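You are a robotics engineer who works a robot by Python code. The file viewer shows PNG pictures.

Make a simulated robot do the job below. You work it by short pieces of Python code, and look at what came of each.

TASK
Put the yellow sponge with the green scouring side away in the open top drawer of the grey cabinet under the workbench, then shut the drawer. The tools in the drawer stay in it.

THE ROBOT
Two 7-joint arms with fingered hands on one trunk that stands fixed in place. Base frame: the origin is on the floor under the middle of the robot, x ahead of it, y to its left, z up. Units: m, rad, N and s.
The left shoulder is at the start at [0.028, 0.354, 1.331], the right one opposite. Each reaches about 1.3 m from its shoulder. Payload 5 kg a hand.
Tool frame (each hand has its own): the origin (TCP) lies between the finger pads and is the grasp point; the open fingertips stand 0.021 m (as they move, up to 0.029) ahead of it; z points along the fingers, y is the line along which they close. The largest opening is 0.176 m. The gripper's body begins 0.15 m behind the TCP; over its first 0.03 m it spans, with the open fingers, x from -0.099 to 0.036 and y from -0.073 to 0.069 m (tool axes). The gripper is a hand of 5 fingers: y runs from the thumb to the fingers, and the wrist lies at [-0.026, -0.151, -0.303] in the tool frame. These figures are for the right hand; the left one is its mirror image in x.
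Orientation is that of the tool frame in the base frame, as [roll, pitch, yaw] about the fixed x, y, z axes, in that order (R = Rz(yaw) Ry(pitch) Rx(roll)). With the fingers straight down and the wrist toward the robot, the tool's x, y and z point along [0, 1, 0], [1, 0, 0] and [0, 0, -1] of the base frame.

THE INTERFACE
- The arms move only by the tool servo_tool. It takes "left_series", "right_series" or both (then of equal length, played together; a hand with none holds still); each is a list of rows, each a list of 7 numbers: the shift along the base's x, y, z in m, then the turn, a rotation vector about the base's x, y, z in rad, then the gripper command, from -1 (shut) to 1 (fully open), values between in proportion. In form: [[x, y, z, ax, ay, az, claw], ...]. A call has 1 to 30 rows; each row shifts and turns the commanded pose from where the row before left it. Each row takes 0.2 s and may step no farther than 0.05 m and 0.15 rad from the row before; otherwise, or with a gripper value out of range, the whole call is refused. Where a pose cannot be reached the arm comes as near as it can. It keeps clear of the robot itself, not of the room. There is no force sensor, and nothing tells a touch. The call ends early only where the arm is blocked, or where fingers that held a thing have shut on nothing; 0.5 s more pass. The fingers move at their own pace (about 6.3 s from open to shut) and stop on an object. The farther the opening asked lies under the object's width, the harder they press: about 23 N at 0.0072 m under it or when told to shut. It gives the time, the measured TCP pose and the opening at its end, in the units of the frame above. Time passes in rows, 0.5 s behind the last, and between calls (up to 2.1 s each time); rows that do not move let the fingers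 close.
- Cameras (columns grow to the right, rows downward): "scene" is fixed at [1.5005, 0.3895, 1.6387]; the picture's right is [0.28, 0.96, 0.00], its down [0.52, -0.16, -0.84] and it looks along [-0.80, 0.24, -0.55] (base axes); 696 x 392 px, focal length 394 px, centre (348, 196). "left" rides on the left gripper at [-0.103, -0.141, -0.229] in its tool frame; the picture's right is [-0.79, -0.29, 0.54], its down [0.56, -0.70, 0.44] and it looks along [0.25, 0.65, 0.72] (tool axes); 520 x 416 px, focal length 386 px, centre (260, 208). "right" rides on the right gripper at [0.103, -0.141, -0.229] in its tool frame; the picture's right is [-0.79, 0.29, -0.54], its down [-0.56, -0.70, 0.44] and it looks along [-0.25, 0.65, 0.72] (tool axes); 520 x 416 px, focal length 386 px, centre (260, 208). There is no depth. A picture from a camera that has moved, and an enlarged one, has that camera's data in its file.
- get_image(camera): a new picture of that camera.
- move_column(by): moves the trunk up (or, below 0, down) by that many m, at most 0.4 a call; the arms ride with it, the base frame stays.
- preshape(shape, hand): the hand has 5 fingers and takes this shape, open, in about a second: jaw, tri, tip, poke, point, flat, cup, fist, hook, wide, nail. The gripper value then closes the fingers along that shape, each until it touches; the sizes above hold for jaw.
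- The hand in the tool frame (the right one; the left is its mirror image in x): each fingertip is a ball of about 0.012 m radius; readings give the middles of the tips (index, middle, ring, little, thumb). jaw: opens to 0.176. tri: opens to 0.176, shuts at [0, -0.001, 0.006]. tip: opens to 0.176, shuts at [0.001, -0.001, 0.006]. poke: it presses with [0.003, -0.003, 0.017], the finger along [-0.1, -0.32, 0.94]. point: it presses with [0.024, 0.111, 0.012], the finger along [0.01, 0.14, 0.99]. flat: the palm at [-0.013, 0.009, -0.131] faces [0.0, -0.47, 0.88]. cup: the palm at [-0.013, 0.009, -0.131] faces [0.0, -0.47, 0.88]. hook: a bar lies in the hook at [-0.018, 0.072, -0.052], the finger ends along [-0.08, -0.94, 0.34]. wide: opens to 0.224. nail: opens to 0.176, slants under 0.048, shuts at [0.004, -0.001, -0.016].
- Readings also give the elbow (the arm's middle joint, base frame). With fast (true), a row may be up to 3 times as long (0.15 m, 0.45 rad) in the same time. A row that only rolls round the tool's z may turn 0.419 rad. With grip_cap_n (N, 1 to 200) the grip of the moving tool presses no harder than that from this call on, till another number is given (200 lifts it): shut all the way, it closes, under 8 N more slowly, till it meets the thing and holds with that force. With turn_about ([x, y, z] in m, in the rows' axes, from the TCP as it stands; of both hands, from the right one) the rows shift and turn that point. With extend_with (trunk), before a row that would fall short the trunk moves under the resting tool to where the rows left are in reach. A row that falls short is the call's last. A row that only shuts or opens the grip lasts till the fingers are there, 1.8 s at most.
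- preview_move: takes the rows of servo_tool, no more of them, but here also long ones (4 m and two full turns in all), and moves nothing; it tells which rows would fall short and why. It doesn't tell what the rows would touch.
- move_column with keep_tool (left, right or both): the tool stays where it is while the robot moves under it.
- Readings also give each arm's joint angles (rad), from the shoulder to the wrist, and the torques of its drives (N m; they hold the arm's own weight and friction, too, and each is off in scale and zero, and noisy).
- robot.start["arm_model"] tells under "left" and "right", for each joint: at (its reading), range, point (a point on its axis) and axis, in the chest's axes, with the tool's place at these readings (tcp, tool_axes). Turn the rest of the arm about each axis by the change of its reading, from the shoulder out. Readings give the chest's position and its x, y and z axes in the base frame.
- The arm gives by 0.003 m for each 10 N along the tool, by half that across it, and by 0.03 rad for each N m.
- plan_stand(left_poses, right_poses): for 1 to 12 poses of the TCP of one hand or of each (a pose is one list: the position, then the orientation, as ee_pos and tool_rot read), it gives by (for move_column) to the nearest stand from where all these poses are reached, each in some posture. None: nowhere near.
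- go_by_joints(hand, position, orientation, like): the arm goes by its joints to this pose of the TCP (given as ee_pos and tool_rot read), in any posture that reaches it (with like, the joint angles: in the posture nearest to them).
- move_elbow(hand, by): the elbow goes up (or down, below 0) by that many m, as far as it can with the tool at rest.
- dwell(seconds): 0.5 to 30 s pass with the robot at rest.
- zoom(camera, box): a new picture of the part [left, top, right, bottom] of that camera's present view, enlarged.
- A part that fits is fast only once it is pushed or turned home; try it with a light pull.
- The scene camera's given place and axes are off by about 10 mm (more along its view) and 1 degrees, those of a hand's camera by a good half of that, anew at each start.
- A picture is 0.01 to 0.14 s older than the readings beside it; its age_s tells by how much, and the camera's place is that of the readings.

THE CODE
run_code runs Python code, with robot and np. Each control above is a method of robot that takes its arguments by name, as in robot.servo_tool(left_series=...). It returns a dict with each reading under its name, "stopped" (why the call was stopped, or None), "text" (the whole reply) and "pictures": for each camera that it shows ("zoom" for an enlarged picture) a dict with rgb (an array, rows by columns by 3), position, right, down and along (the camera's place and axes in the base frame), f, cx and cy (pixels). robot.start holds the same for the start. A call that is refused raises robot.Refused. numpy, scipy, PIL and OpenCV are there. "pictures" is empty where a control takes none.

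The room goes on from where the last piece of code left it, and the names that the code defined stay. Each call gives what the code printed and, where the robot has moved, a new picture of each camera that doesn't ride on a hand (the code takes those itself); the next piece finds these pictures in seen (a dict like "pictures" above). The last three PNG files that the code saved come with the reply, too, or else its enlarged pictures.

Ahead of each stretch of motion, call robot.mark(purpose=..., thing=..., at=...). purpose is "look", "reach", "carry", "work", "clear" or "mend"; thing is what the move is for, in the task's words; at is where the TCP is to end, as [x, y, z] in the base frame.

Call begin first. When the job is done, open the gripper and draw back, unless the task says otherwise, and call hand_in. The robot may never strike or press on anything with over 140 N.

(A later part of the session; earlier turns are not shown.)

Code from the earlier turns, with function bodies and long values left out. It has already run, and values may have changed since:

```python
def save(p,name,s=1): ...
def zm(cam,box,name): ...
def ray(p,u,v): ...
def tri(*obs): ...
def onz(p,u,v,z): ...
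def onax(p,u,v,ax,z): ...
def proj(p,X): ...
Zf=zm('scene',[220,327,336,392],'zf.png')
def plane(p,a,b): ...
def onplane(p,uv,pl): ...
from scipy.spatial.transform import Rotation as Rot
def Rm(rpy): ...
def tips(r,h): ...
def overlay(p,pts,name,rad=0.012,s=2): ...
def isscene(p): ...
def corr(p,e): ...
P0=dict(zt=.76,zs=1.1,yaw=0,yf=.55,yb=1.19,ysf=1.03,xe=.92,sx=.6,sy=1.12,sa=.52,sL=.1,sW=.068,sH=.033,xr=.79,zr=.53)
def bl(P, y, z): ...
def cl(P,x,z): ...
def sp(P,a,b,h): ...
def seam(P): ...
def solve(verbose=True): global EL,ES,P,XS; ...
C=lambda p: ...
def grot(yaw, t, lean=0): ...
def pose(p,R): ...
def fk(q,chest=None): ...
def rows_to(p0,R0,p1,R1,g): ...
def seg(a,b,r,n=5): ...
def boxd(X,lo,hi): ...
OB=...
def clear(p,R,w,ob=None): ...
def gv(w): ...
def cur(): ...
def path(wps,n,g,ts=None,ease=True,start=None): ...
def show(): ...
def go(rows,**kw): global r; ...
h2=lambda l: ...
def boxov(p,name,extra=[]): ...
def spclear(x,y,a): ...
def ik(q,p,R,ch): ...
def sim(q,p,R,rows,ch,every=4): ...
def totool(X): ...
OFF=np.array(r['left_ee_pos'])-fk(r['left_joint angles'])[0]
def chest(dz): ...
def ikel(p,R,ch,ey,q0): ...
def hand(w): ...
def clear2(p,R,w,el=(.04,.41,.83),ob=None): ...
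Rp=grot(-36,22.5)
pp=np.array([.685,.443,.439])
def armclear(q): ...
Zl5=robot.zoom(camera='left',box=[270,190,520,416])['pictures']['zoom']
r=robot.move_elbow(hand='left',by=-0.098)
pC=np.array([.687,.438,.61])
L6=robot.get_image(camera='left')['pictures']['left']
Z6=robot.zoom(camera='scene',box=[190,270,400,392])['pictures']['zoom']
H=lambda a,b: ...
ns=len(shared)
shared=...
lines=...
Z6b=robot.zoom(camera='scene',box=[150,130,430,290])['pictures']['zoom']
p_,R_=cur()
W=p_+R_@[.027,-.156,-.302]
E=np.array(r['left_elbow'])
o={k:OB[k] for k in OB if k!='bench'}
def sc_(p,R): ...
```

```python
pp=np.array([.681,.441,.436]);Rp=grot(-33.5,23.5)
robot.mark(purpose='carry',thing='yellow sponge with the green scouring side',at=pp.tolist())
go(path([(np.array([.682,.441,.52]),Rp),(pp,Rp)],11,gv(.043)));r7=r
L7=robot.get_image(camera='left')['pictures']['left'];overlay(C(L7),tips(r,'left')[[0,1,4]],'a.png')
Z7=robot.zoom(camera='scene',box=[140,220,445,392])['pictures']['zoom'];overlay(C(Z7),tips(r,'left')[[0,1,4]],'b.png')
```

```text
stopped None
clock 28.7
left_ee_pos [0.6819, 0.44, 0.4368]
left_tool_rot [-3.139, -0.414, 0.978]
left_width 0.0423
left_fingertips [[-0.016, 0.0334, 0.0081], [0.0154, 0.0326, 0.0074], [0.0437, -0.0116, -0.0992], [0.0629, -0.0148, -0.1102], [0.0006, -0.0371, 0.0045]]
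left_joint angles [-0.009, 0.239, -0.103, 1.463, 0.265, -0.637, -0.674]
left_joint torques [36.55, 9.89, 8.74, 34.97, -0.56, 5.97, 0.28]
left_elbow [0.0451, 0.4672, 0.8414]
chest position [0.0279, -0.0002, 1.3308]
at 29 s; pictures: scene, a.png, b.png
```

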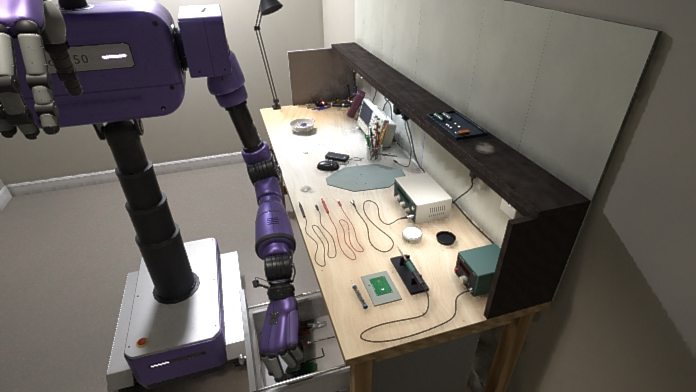

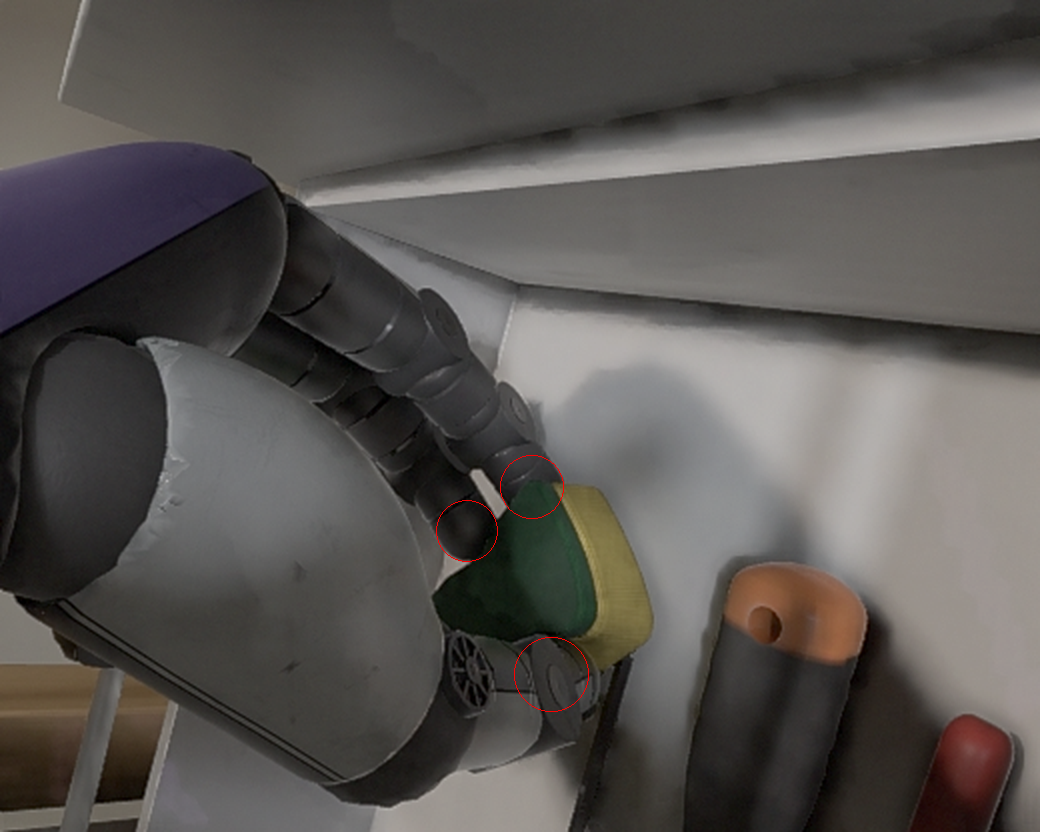

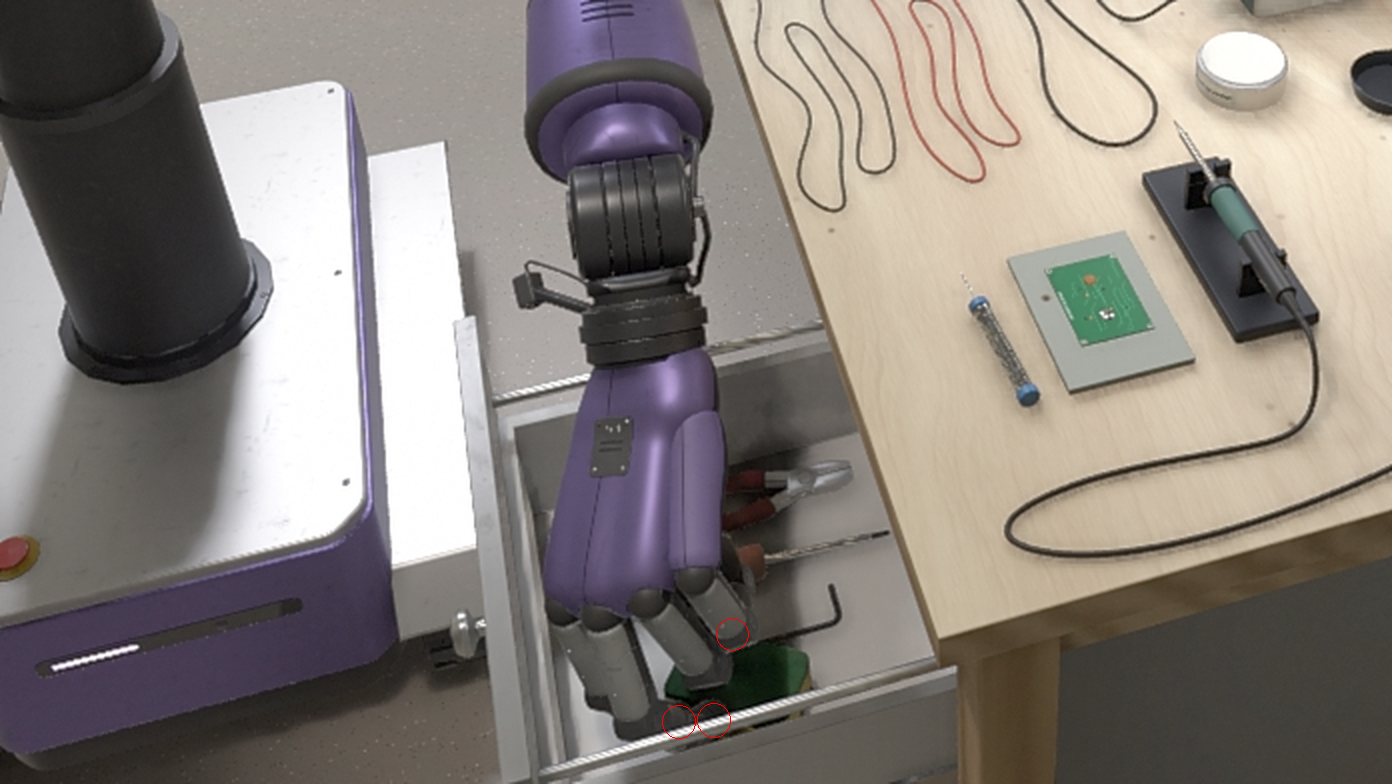

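```python
Rs_=grot(-10,55);ps=np.array([.63,.245,.545])
OB['knob']=([.61,.268,.465],[.65,.30,.50]);OB['base']=([-.4,-.3,0],[.43,.29,.37])
pU=np.array([.68,.432,.62])
rowsU=path([(np.array([.682,.441,.53]),Rp),(pU,Rp)],8,gv(.074))
rowsV=path([(np.array([.668,.385,.665]),grot(-29,30)),(np.array([.65,.30,.675]),grot(-21,41)),(np.array([.635,.232,.615]),grot(-13,51)),(ps,Rs_)],15,-1,start=(pU,Rp))
rowsW=path([(np.array([.63,.565,.545]),Rs_)],20,-1,start=(ps,Rs_))
q=r['left_joint angles'];p_,R_=cur()
for i,w in enumerate(rowsU+rowsV+rowsW):
    p_=p_+w[:3];R_=Rot.from_rotvec(w[3:6]).as_matrix()@R_;q=ik(q,p_-OFF,R_,chest(0));el=fk(q,chest(0))[2][3]
    ob=OB if i<23 else {'bench':OB['bench'],'base':OB['base']}
    if i%2==0: print(i,p_.round(3),q.round(2),el.round(2),clear2(p_,R_,.074 if i<16 else 0,el=el,ob=ob)[:2])
print(robot.preview_move(left_series=rowsU+rowsV+[[0,.32,0,0,0,0,-1]])['text'])
```

```text
0 [0.682 0.44  0.445] [-0.03  0.24 -0.1   1.51  0.26 -0.68 -0.66] [0.04 0.47 0.84] [(0.0129, 'near', 'middle'), (0.0144, 'front', 'palm')]
2 [0.682 0.441 0.497] [-0.04  0.26 -0.08  1.64  0.25 -0.79 -0.64] [0.03 0.48 0.84] [(0.0141, 'near', 'middle'), (0.0226, 'bench', 'elbow')]
4 [0.682 0.44  0.56 ] [-0.05  0.27 -0.06  1.78  0.25 -0.92 -0.61] [0.03 0.48 0.85] [(0.0196, 'bench', 'elbow'), (0.0317, 'near', 'middle')]
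6 [0.68  0.433 0.612] [-0.04  0.27 -0.05  1.88  0.25 -1.03 -0.59] [0.03 0.49 0.85] [(0.0185, 'bench', 'elbow'), (0.0504, 'front', 'index')]
8 [0.679 0.429 0.625] [-0.04  0.27 -0.05  1.91  0.22 -1.06 -0.57] [0.03 0.48 0.85] [(0.02, 'bench', 'elbow'), (0.0524, 'front', 'index')]
10 [0.673 0.407 0.651] [-0.05  0.21 -0.08  1.98  0.08 -1.11 -0.53] [0.02 0.45 0.84] [(0.0353, 'bench', 'elbow'), (0.0537, 'front', 'index')]
12 [0.663 0.364 0.669] [-0.08  0.09 -0.16  2.03 -0.21 -1.12 -0.45] [0.01 0.39 0.83] [(0.0469, 'front', 'indextip'), (0.0848, 'bench', 'elbow')]
14 [0.653 0.313 0.675] [-0.11 -0.05 -0.27  2.   -0.56 -1.1  -0.35] [-0.01  0.32  0.83] [(0.0505, 'front', 'indextip'), (0.1364, 'near', 'indextip')]
16 [0.643 0.263 0.66 ] [-0.13 -0.18 -0.35  1.88 -0.9  -1.06 -0.2 ] [-0.01  0.25  0.84] [(0.0532, 'front', 'indextip'), (0.1323, 'knob', 'indextip')]
18 [0.635 0.232 0.614] [-0.12 -0.24 -0.39  1.67 -1.2  -1.05  0.05] [-0.01  0.22  0.85] [(0.0488, 'front', 'middletip'), (0.0946, 'knob', 'indextip')]
20 [0.631 0.238 0.567] [-0.09 -0.24 -0.38  1.52 -1.31 -1.05  0.21] [0.   0.22 0.85] [(0.0382, 'front', 'middletip'), (0.0494, 'knob', 'indextip')]
22 [0.63  0.245 0.545] [-0.07 -0.23 -0.38  1.45 -1.35 -1.05  0.27] [0.01 0.23 0.85] [(0.0278, 'knob', 'indextip'), (0.0307, 'front', 'middletip')]
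24 [0.63  0.257 0.545] [-0.08 -0.22 -0.37  1.47 -1.34 -1.04  0.26] [0.01 0.23 0.84] [(0.2074, 'base', 'cam'), (0.2389, 'bench', 'elbow')]
26 [0.63  0.288 0.545] [-0.09 -0.18 -0.35  1.51 -1.3  -1.02  0.24] [0.   0.25 0.84] [(0.2074, 'base', 'cam'), (0.2217, 'bench', 'elbow')]
28 [0.63  0.327 0.545] [-0.11 -0.14 -0.31  1.55 -1.25 -0.99  0.21] [-0.    0.27  0.84] [(0.2001, 'bench', 'elbow'), (0.2074, 'base', 'cam')]
30 [0.63  0.366 0.545] [-0.12 -0.1  -0.28  1.58 -1.2  -0.96  0.18] [-0.01  0.29  0.83] [(0.1784, 'bench', 'elbow'), (0.2074, 'base', 'cam')]
32 [0.63  0.405 0.545] [-0.13 -0.06 -0.25  1.61 -1.14 -0.93  0.15] [-0.02  0.32  0.83] [(0.1561, 'bench', 'little'), (0.2074, 'base', 'cam')]
34 [0.63  0.444 0.545] [-0.14 -0.01 -0.21  1.64 -1.09 -0.9   0.13] [-0.02  0.34  0.83] [(0.1201, 'bench', 'little'), (0.2074, 'base', 'cam')]
36 [0.63  0.483 0.545] [-0.14  0.03 -0.18  1.65 -1.03 -0.88  0.11] [-0.02  0.36  0.83] [(0.0865, 'bench', 'little'), (0.2074, 'base', 'cam')]
38 [0.63  0.522 0.545] [-0.15  0.08 -0.15  1.66 -0.97 -0.85  0.09] [-0.03  0.39  0.83] [(0.0585, 'bench', 'little'), (0.2074, 'base', 'cam')]
40 [0.63  0.553 0.545] [-0.15  0.11 -0.12  1.66 -0.93 -0.83  0.08] [-0.03  0.41  0.84] [(0.0415, 'bench', 'little'), (0.2093, 'base', 'cam')]
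42 [0.63  0.565 0.545] [-0.15  0.13 -0.11  1.66 -0.91 -0.82  0.08] [-0.03  0.41  0.84] [(0.0347, 'bench', 'little'), (0.2111, 'base', 'cam')]
every row is in reach
left fingertips at the last pose, as now bent (base frame): [[0.662, 0.559, 0.526], [0.664, 0.576, 0.552], [0.607, 0.514, 0.636], [0.605, 0.517, 0.658], [0.592, 0.578, 0.54]]
at 29 s; pictures: scene
```

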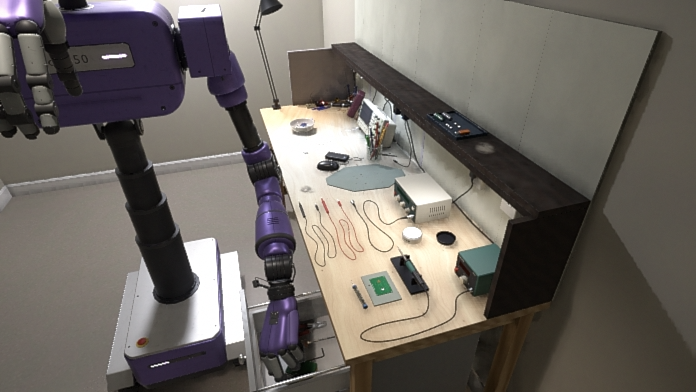

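```python
robot.mark(purpose='clear',thing='yellow sponge with the green scouring side',at=pU.tolist())
go([[0,0,0,0,0,0,gv(.074)]]+rowsU);r8=r
L8=robot.get_image(camera='left')['pictures']['left'];overlay(C(L8),[],'a.png')
Z8=robot.zoom(camera='scene',box=[190,270,400,392])['pictures']['zoom'];overlay(C(Z8),[],'b.png')
```

```text
stopped None
clock 31.6
left_ee_pos [0.6789, 0.4347, 0.6179]
left_tool_rot [3.139, -0.408, 0.993]
left_width 0.0742
left_fingertips [[-0.0145, 0.0499, 0.0077], [0.0155, 0.0498, 0.007], [0.0426, -0.0129, -0.0966], [0.0634, -0.0156, -0.1086], [-0.0003, -0.0511, 0.0054]]
left_joint angles [-0.038, 0.276, -0.052, 1.885, 0.243, -1.023, -0.574]
left_joint torques [36.47, 10.43, 9.6, 36.71, -0.93, 6.11, 0.21]
left_elbow [0.0289, 0.488, 0.8482]
chest position [0.0279, -0.0002, 1.331]
at 32 s; pictures: scene, a.png, b.png
```

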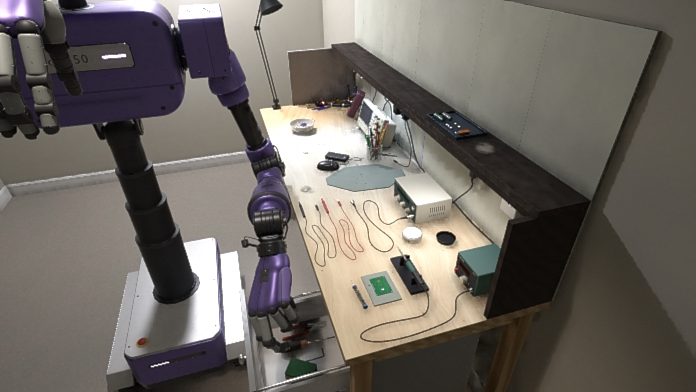

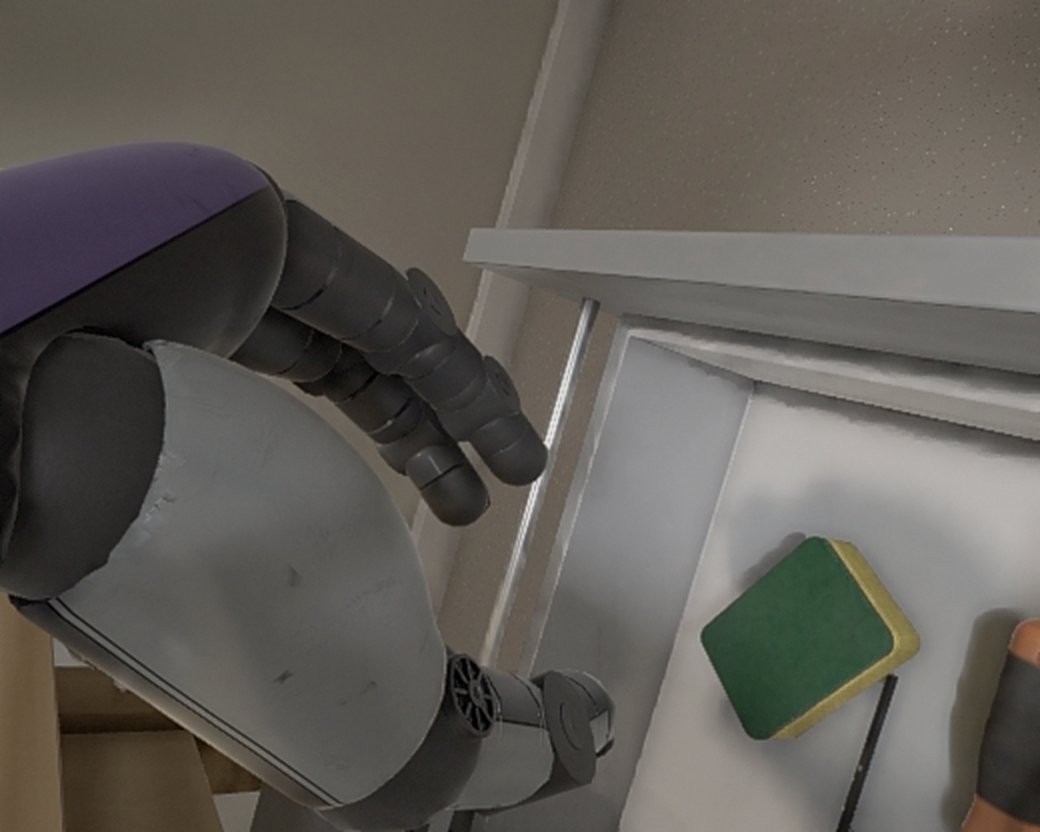

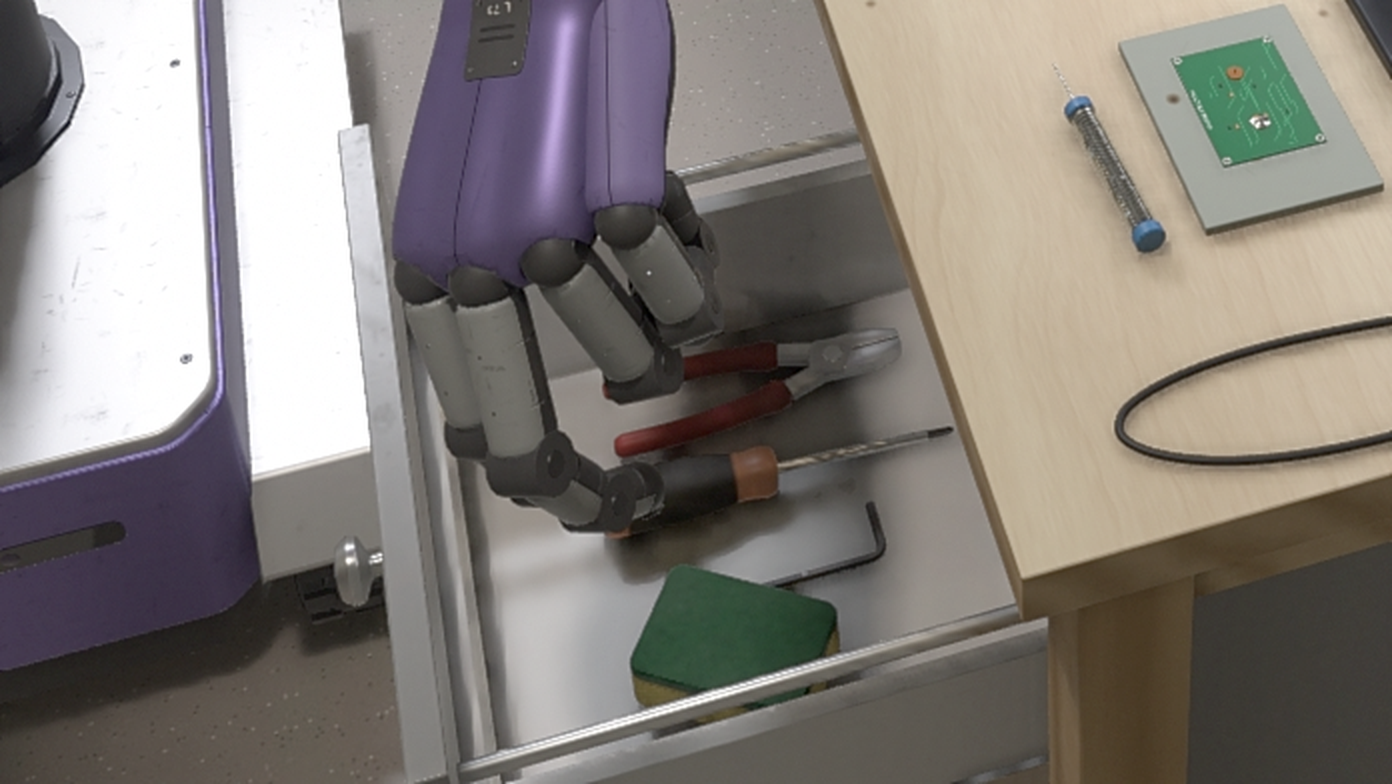

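```python
robot.mark(purpose='reach',thing='top drawer of the grey cabinet',at=ps.tolist())
rowsV=path([(np.array([.668,.385,.66]),grot(-29,30)),(np.array([.65,.30,.668]),grot(-21,41)),(np.array([.635,.238,.612]),grot(-13,51)),(ps,Rs_)],14,gv(.014))
go(rowsV);r9=r
L9=robot.get_image(camera='left')['pictures']['left'];overlay(C(L9),tips(r,'left')[[0,1,4]],'a.png')
Z9=robot.zoom(camera='scene',box=[120,235,400,392])['pictures']['zoom'];overlay(C(Z9),tips(r,'left')[[0,1,4]],'b.png');print(tips(r,'left'))
```

```text
stopped None
clock 34.9
left_ee_pos [0.6298, 0.2444, 0.546]
left_tool_rot [-3.137, -0.963, 1.396]
left_width 0.0151
left_fingertips [[-0.0144, 0.019, 0.0075], [0.0149, 0.0192, 0.0055], [0.0429, -0.0125, -0.0969], [0.063, -0.0139, -0.1082], [0.0003, -0.0218, 0.0044]]
left_joint angles [0.155, 0.072, -0.827, 1.419, -0.981, -1.417, 0.461]
left_joint torques [35.58, -14.77, 4.05, 31.93, -8.2, 0.38, 0.35]
left_elbow [0.1108, 0.3626, 0.837]
chest position [0.028, -0.0004, 1.3305]
[[0.6481 0.2391 0.5298]
 [0.651  0.254  0.555 ]
 [0.6083 0.1922 0.6366]
 [0.6074 0.1946 0.6595]
 [0.609  0.2518 0.5438]]
at 35 s; pictures: scene, a.png, b.png
```

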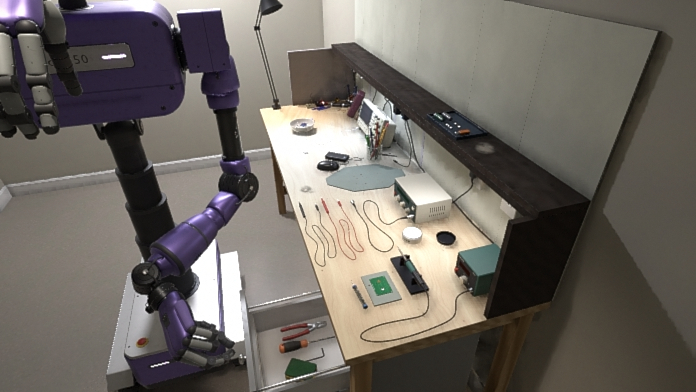

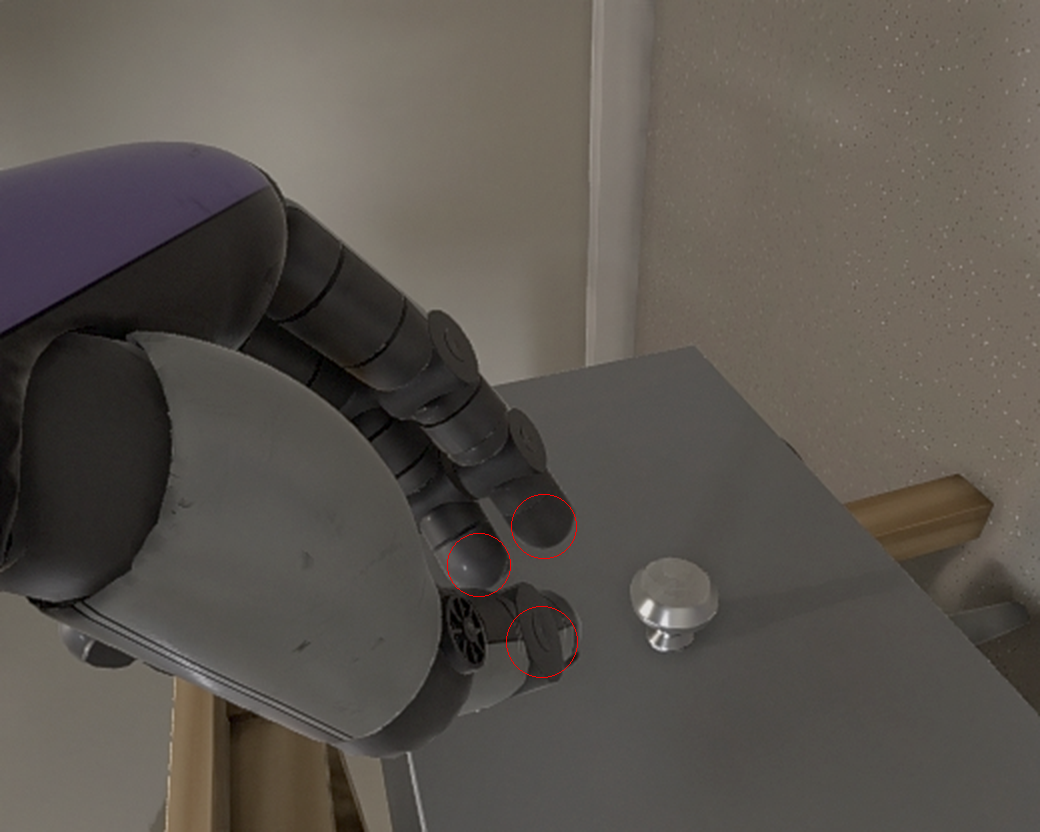

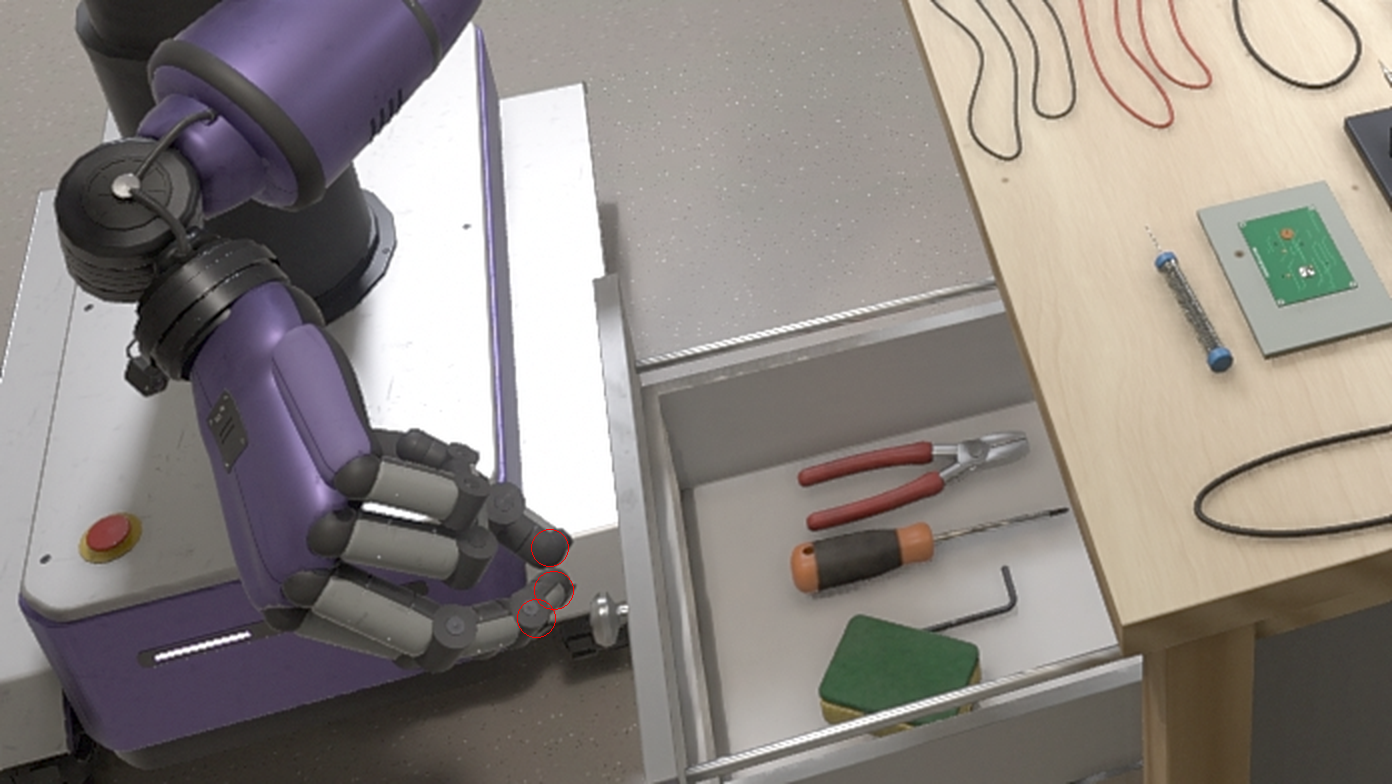

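```python
steps=[.009,.011,.009,.007,.007,.009,.012]+[.016]*12+[.013,.01,.007,.004]
rowsW=[[0,s,0,0,0,0,gv(.014)] for s in steps];print(sum(steps))
q,pe,Re=sim(r['left_joint angles'],*cur(),rowsW,r,6);el=fk(q)[2][3];c=clear2(pe,Re,.015,el=el,ob={'bench':OB['bench']});print(c)
if c[0][0]>.01:
    robot.mark(purpose='work',thing='top drawer of the grey cabinet',at=[.63,.552,.546])
    go(rowsW);r10=r;print(tips(r,'left'))
    L10=robot.get_image(camera='left')['pictures']['left'];overlay(C(L10),[],'a.png')
    Z10=robot.zoom(camera='scene',box=[240,290,420,392])['pictures']['zoom'];overlay(C(Z10),[],'b.png')
```

```text
0.29
[0.63  0.253 0.546] [ 0.15  0.08 -0.82  1.44 -0.96 -1.41  0.44] elbow [0.11 0.37 0.84]
[0.63  0.308 0.546] [ 0.13  0.17 -0.78  1.5  -0.92 -1.38  0.43] elbow [0.1  0.41 0.84]
[0.63  0.404 0.546] [ 0.09  0.31 -0.72  1.59 -0.85 -1.31  0.42] elbow [0.08 0.48 0.85]
[0.63  0.5   0.546] [ 0.05  0.44 -0.65  1.63 -0.77 -1.23  0.44] elbow [0.07 0.55 0.87]
[0.63  0.534 0.546] [ 0.04  0.49 -0.63  1.64 -0.74 -1.2   0.45] elbow [0.06 0.57 0.88]
[(0.0176, 'bench', 'forearm')]
stopped None
clock 39.9
left_ee_pos [0.6301, 0.5334, 0.5445]
left_tool_rot [-3.14, -0.96, 1.394]
left_width 0.0147
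left_fingertips [[-0.0144, 0.019, 0.0075], [0.0149, 0.0202, 0.0061], [0.0429, -0.0125, -0.0969], [0.063, -0.0139, -0.1082], [0.0003, -0.0218, 0.0044]]
left_joint angles [0.042, 0.499, -0.649, 1.641, -0.747, -1.199, 0.476]
left_joint torques [35.0, 14.72, 17.47, 29.68, -8.19, -0.34, 0.25]
left_elbow [0.0629, 0.5737, 0.8808]
chest position [0.0278, -0.0003, 1.3306]
[[0.6484 0.528  0.5284]
 [0.6524 0.5432 0.5532]
 [0.6083 0.4816 0.6352]
 [0.6073 0.4841 0.6582]
 [0.6093 0.5409 0.5422]]
at 40 s; pictures: scene, a.png, b.png
```

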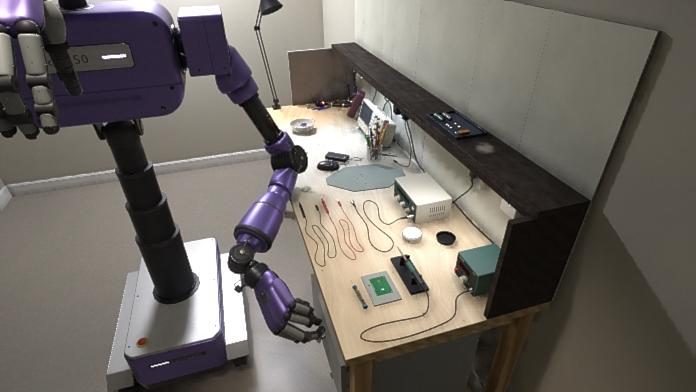

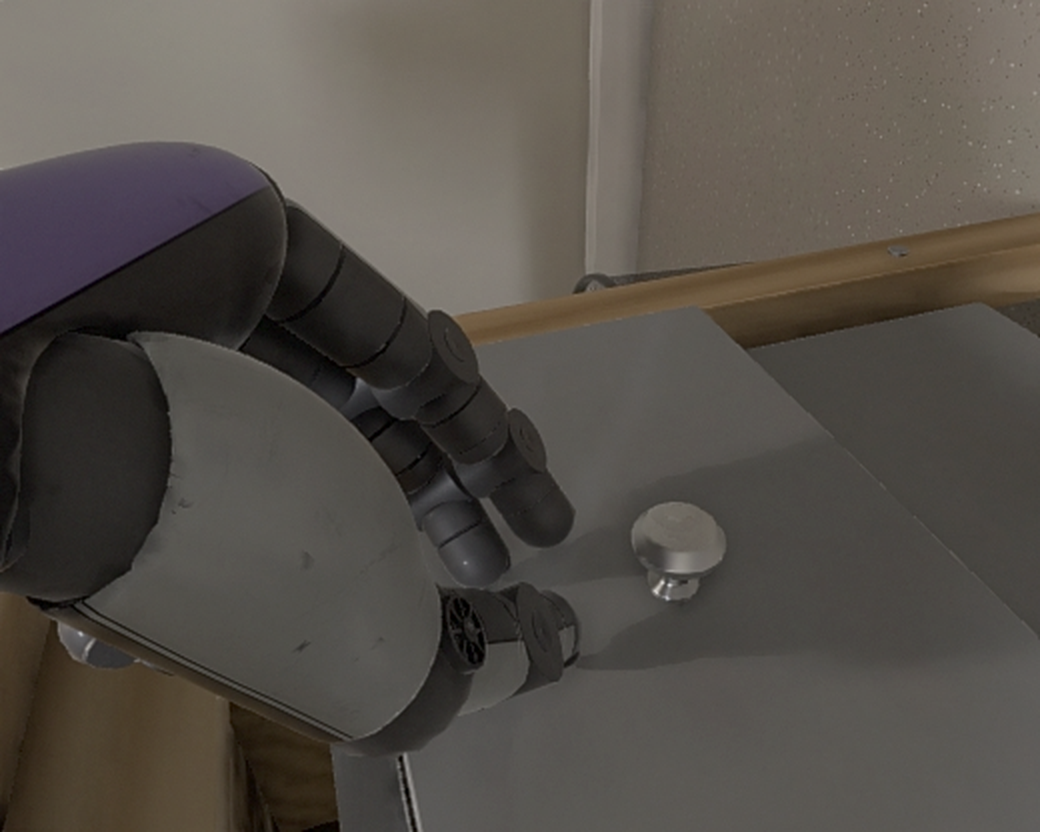

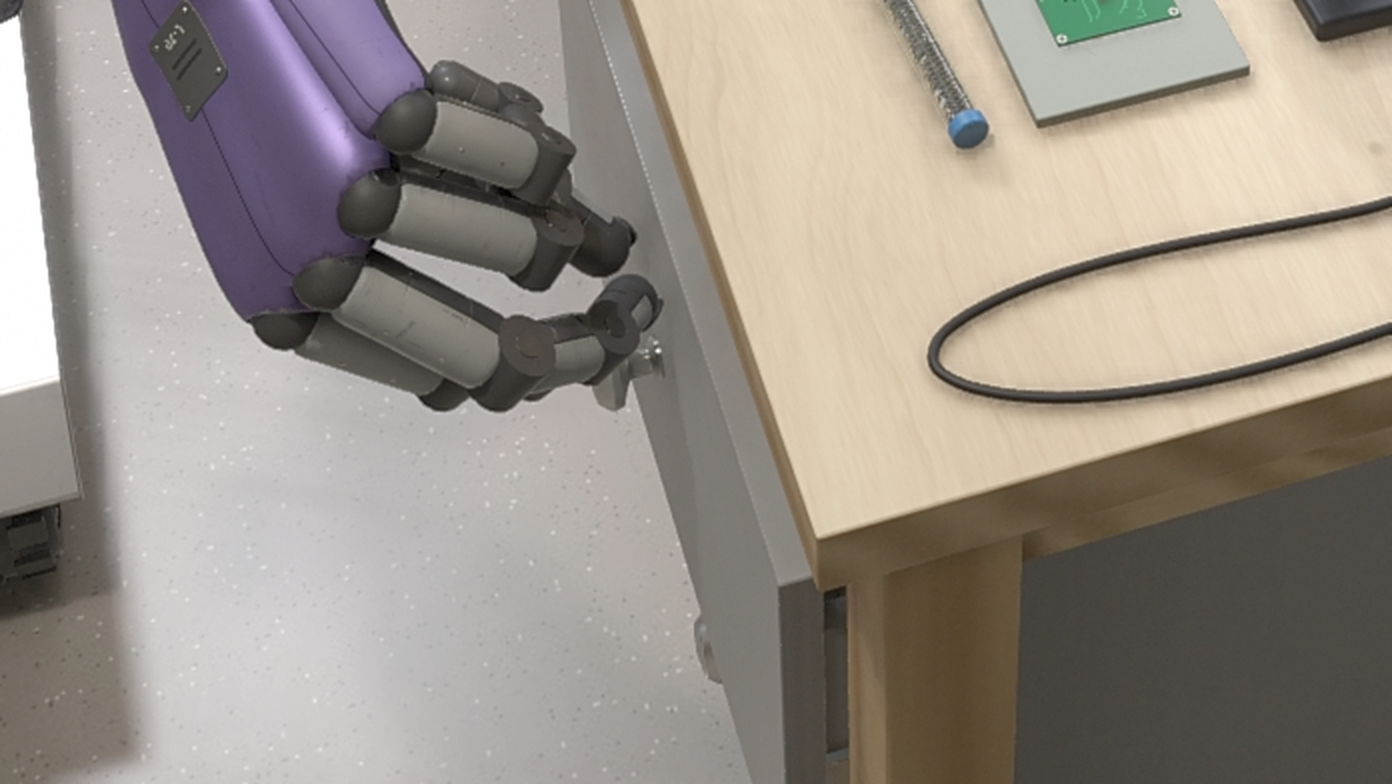

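```python
q=C(L10)
print('start',onax(C(L9),*H(694,346),0,.823))
print('top',[onax(q,*H(*uv),0,.823) for uv in[(699,306),(480,345)]],'second',[onax(q,*H(*uv),0,.823) for uv in[(750,349),(979,302)]])
print('scene',onax(C(Z10),*H(779,585),0,.823))
Zl10=robot.zoom(camera='left',box=[320,110,520,270])['pictures']['zoom'];overlay(Zl10,[],'a.png')
Z10b=robot.zoom(camera='scene',box=[190,130,400,250])['pictures']['zoom'];overlay(Z10b,[],'b.png')
```

```text
start [0.823  0.2965 0.3721]
top [array([0.823 , 0.5572, 0.3695]), array([0.823 , 0.5564, 0.5082])] second [array([0.823 , 0.5968, 0.3276]), array([0.823 , 0.5958, 0.1458])]
scene [0.823  0.5594 0.5937]
at 40 s; pictures: a.png, b.png
```

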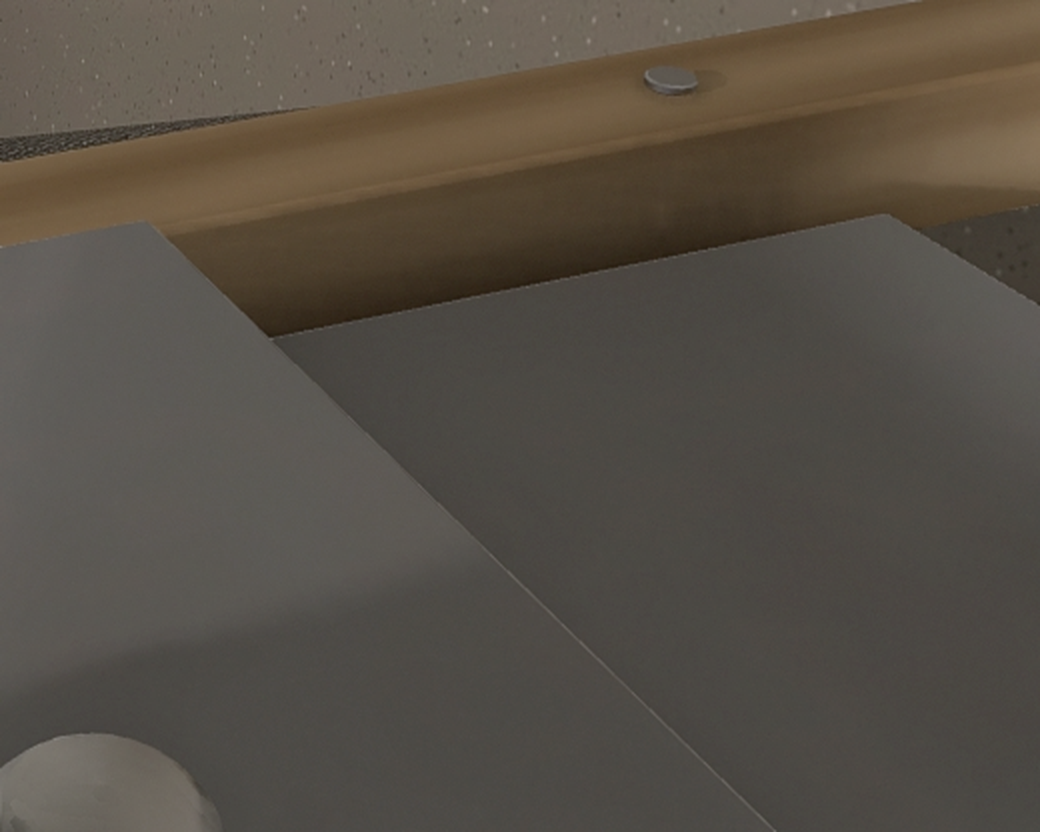

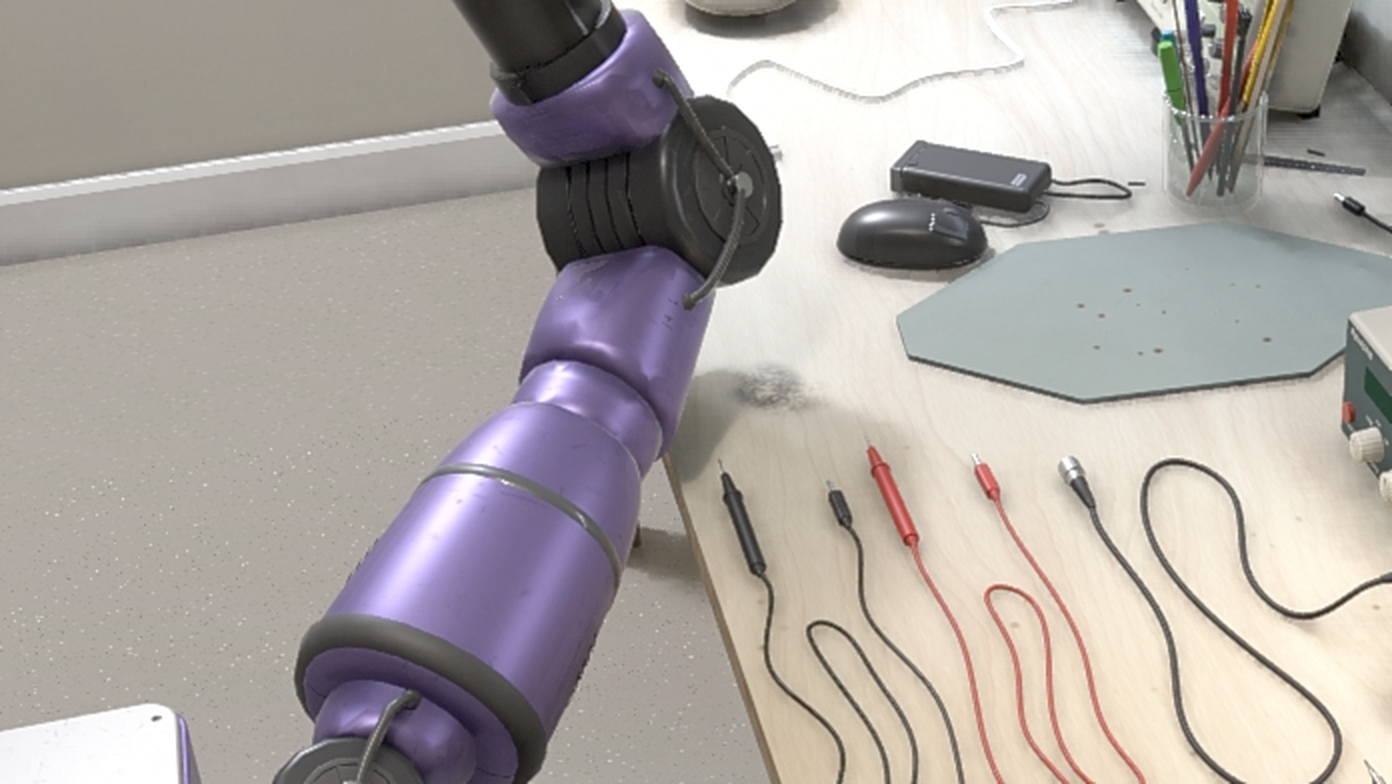

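```python
robot.mark(purpose='work',thing='top drawer of the grey cabinet',at=[.63,.572,.545])
go([[0,s,0,0,0,0,gv(.014)] for s in(.005,.008,.008,.007,.005,.003,.002,.001)]);r11=r;print(tips(r,'left'))
L11=robot.get_image(camera='left')['pictures']['left'];overlay(C(L11),[],'a.png')
Zl11=robot.zoom(camera='left',box=[305,118,395,190])['pictures']['zoom'];overlay(Zl11,[],'c.png')
Z11=robot.zoom(camera='scene',box=[240,290,420,392])['pictures']['zoom'];overlay(C(Z11),[],'b.png')
```

```text
stopped None
clock 41.7
left_ee_pos [0.6297, 0.5725, 0.5461]
left_tool_rot [-3.14, -0.96, 1.395]
left_width 0.0147
left_fingertips [[-0.0144, 0.019, 0.0075], [0.0164, 0.0202, 0.0076], [0.0431, -0.0133, -0.0971], [0.063, -0.0139, -0.1082], [0.0003, -0.0218, 0.0044]]
left_joint angles [0.024, 0.546, -0.616, 1.641, -0.721, -1.155, 0.489]
left_joint torques [33.68, 16.5, 16.64, 29.88, -7.49, 0.45, 0.51]
left_elbow [0.054, 0.5995, 0.8905]
chest position [0.0279, -0.0001, 1.3306]
[[0.648  0.5671 0.53  ]
 [0.6523 0.5844 0.5552]
 [0.6072 0.5208 0.6371]
 [0.607  0.5232 0.6598]
 [0.6089 0.58   0.5438]]
at 42 s; pictures: scene, a.png, c.png, b.png
```

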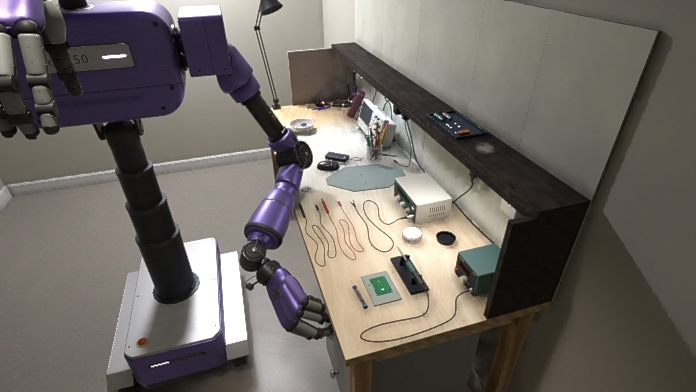

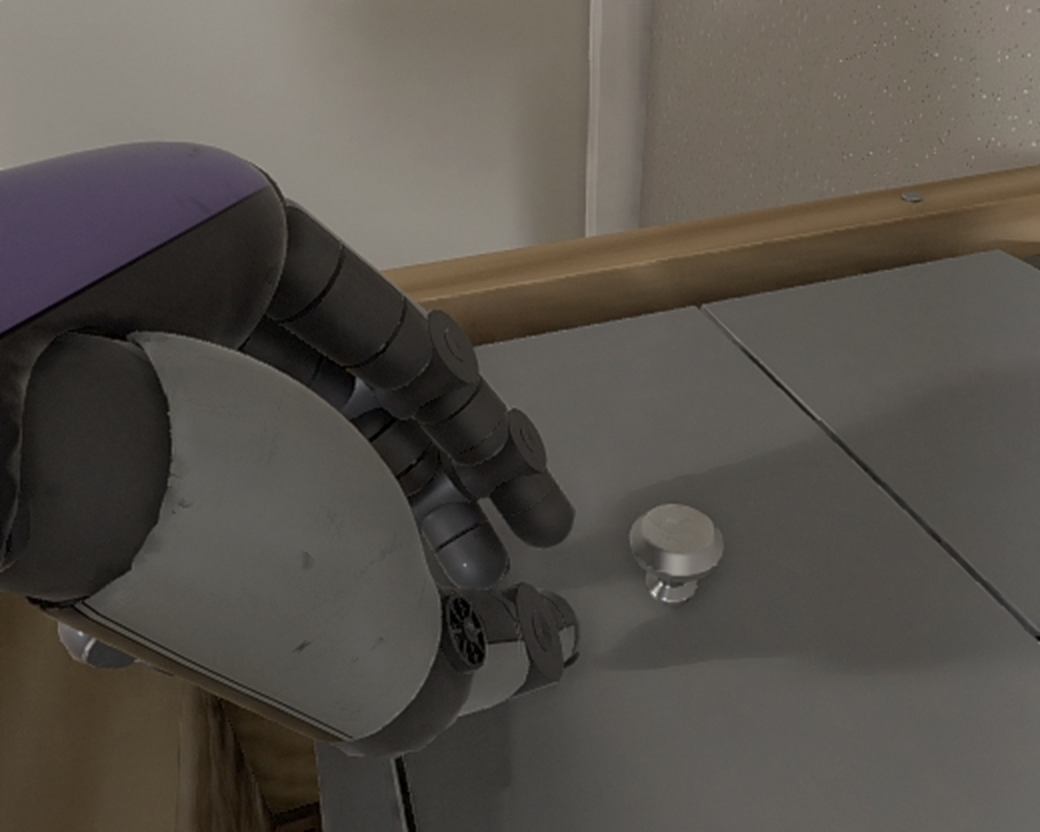

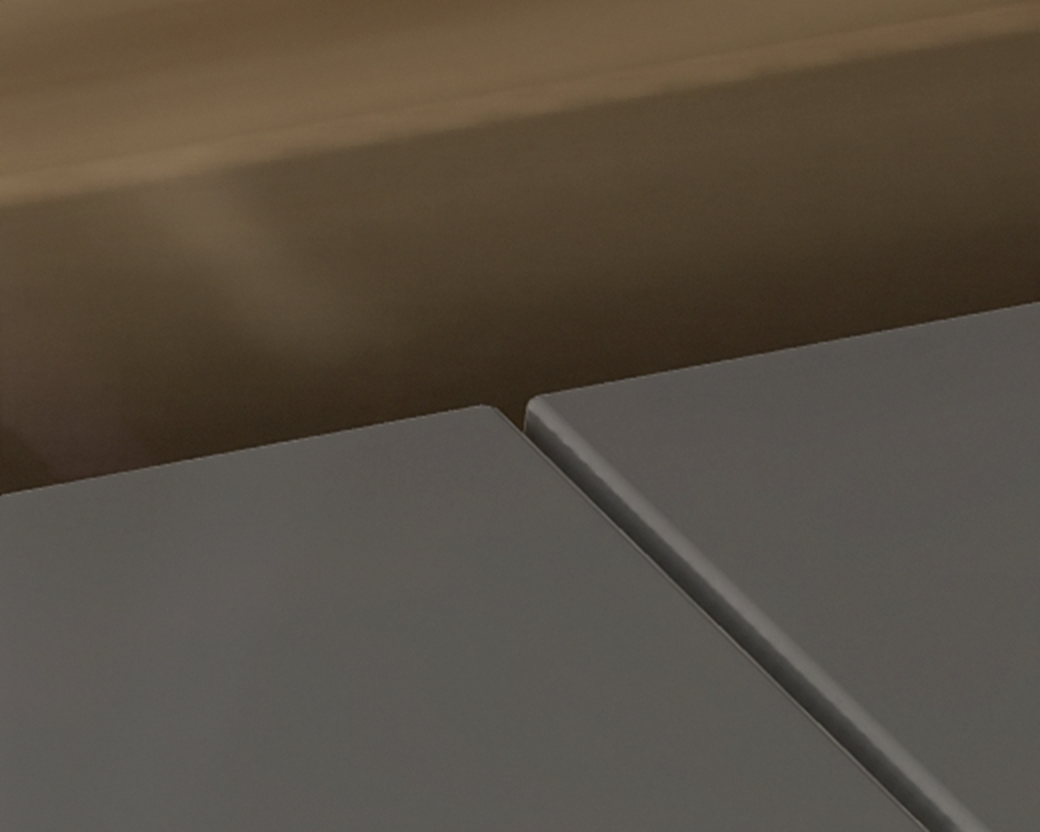

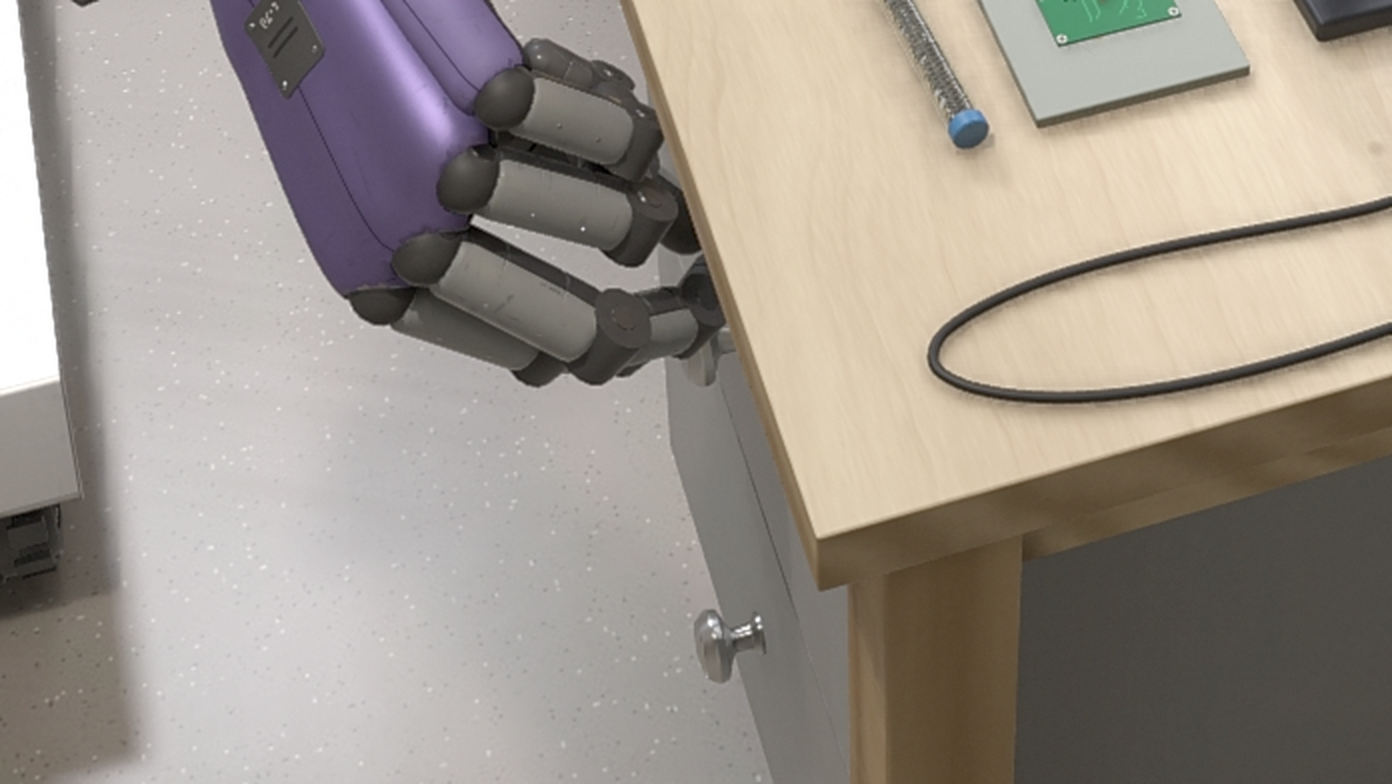

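```python
pe=np.array([.65,.35,.65]);Re=grot(-10,45)
rowsX=path([(np.array([.632,.50,.56]),Rs_),(pe,Re)],16,[gv(.014)]*4+[1]*12)
q=r['left_joint angles'];p_,R_=cur();mn=[]
for w in rowsX:
    p_=p_+w[:3];R_=Rot.from_rotvec(w[3:6]).as_matrix()@R_;q=ik(q,p_-OFF,R_,chest(0));mn.append(clear2(p_,R_,.074,el=fk(q,chest(0))[2][3],ob={'bench':OB['bench']})[0][0])
print(mn)
if min(mn)>.008:
    robot.mark(purpose='clear',thing='top drawer of the grey cabinet',at=pe.tolist())
    go(rowsX)
    L12=robot.get_image(camera='left')['pictures']['left'];overlay(C(L12),[],'a.png')
    Z12=robot.zoom(camera='scene',box=[240,290,420,392])['pictures']['zoom'];overlay(C(Z12),[],'b.png')
    g=robot.get_image(camera='scene');save(g['pictures']['scene'],'c.png',2);print(g.get('left_width'))
```

```text
[0.0061, 0.0088, 0.014, 0.0194, 0.0205, 0.0236, 0.0203, 0.0178, 0.0162, 0.0157, 0.0162, 0.0177, 0.0201, 0.0224, 0.024, 0.0247]
at 42 s; pictures: none, as the robot has not moved
```

```python
robot.mark(purpose='clear',thing='top drawer of the grey cabinet',at=pe.tolist())
go(rowsX)
L12=robot.get_image(camera='left')['pictures']['left'];overlay(C(L12),[],'a.png')
Z12=robot.zoom(camera='scene',box=[240,290,420,392])['pictures']['zoom'];overlay(C(Z12),[],'b.png')
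g=robot.get_image(camera='scene');save(g['pictures']['scene'],'c.png',2);print(g.get('left_width'))
```

```text
stopped None
clock 45.1
left_ee_pos [0.6497, 0.3527, 0.6487]
left_tool_rot [-3.133, -0.788, 1.387]
left_width 0.175
left_fingertips [[-0.0149, 0.0988, 0.0065], [0.0148, 0.1, 0.0067], [0.0431, -0.0133, -0.0971], [0.063, -0.0139, -0.1082], [0.0007, -0.1023, 0.0039]]
left_joint angles [0.129, 0.304, -0.675, 1.848, -0.641, -1.435, 0.264]
left_joint torques [37.88, -1.87, 10.17, 33.38, -7.39, 2.56, 0.4]
left_elbow [0.1042, 0.4817, 0.8529]
chest position [0.0279, -0.0002, 1.3304]
None
at 45 s; pictures: scene, a.png, b.png, c.png
```

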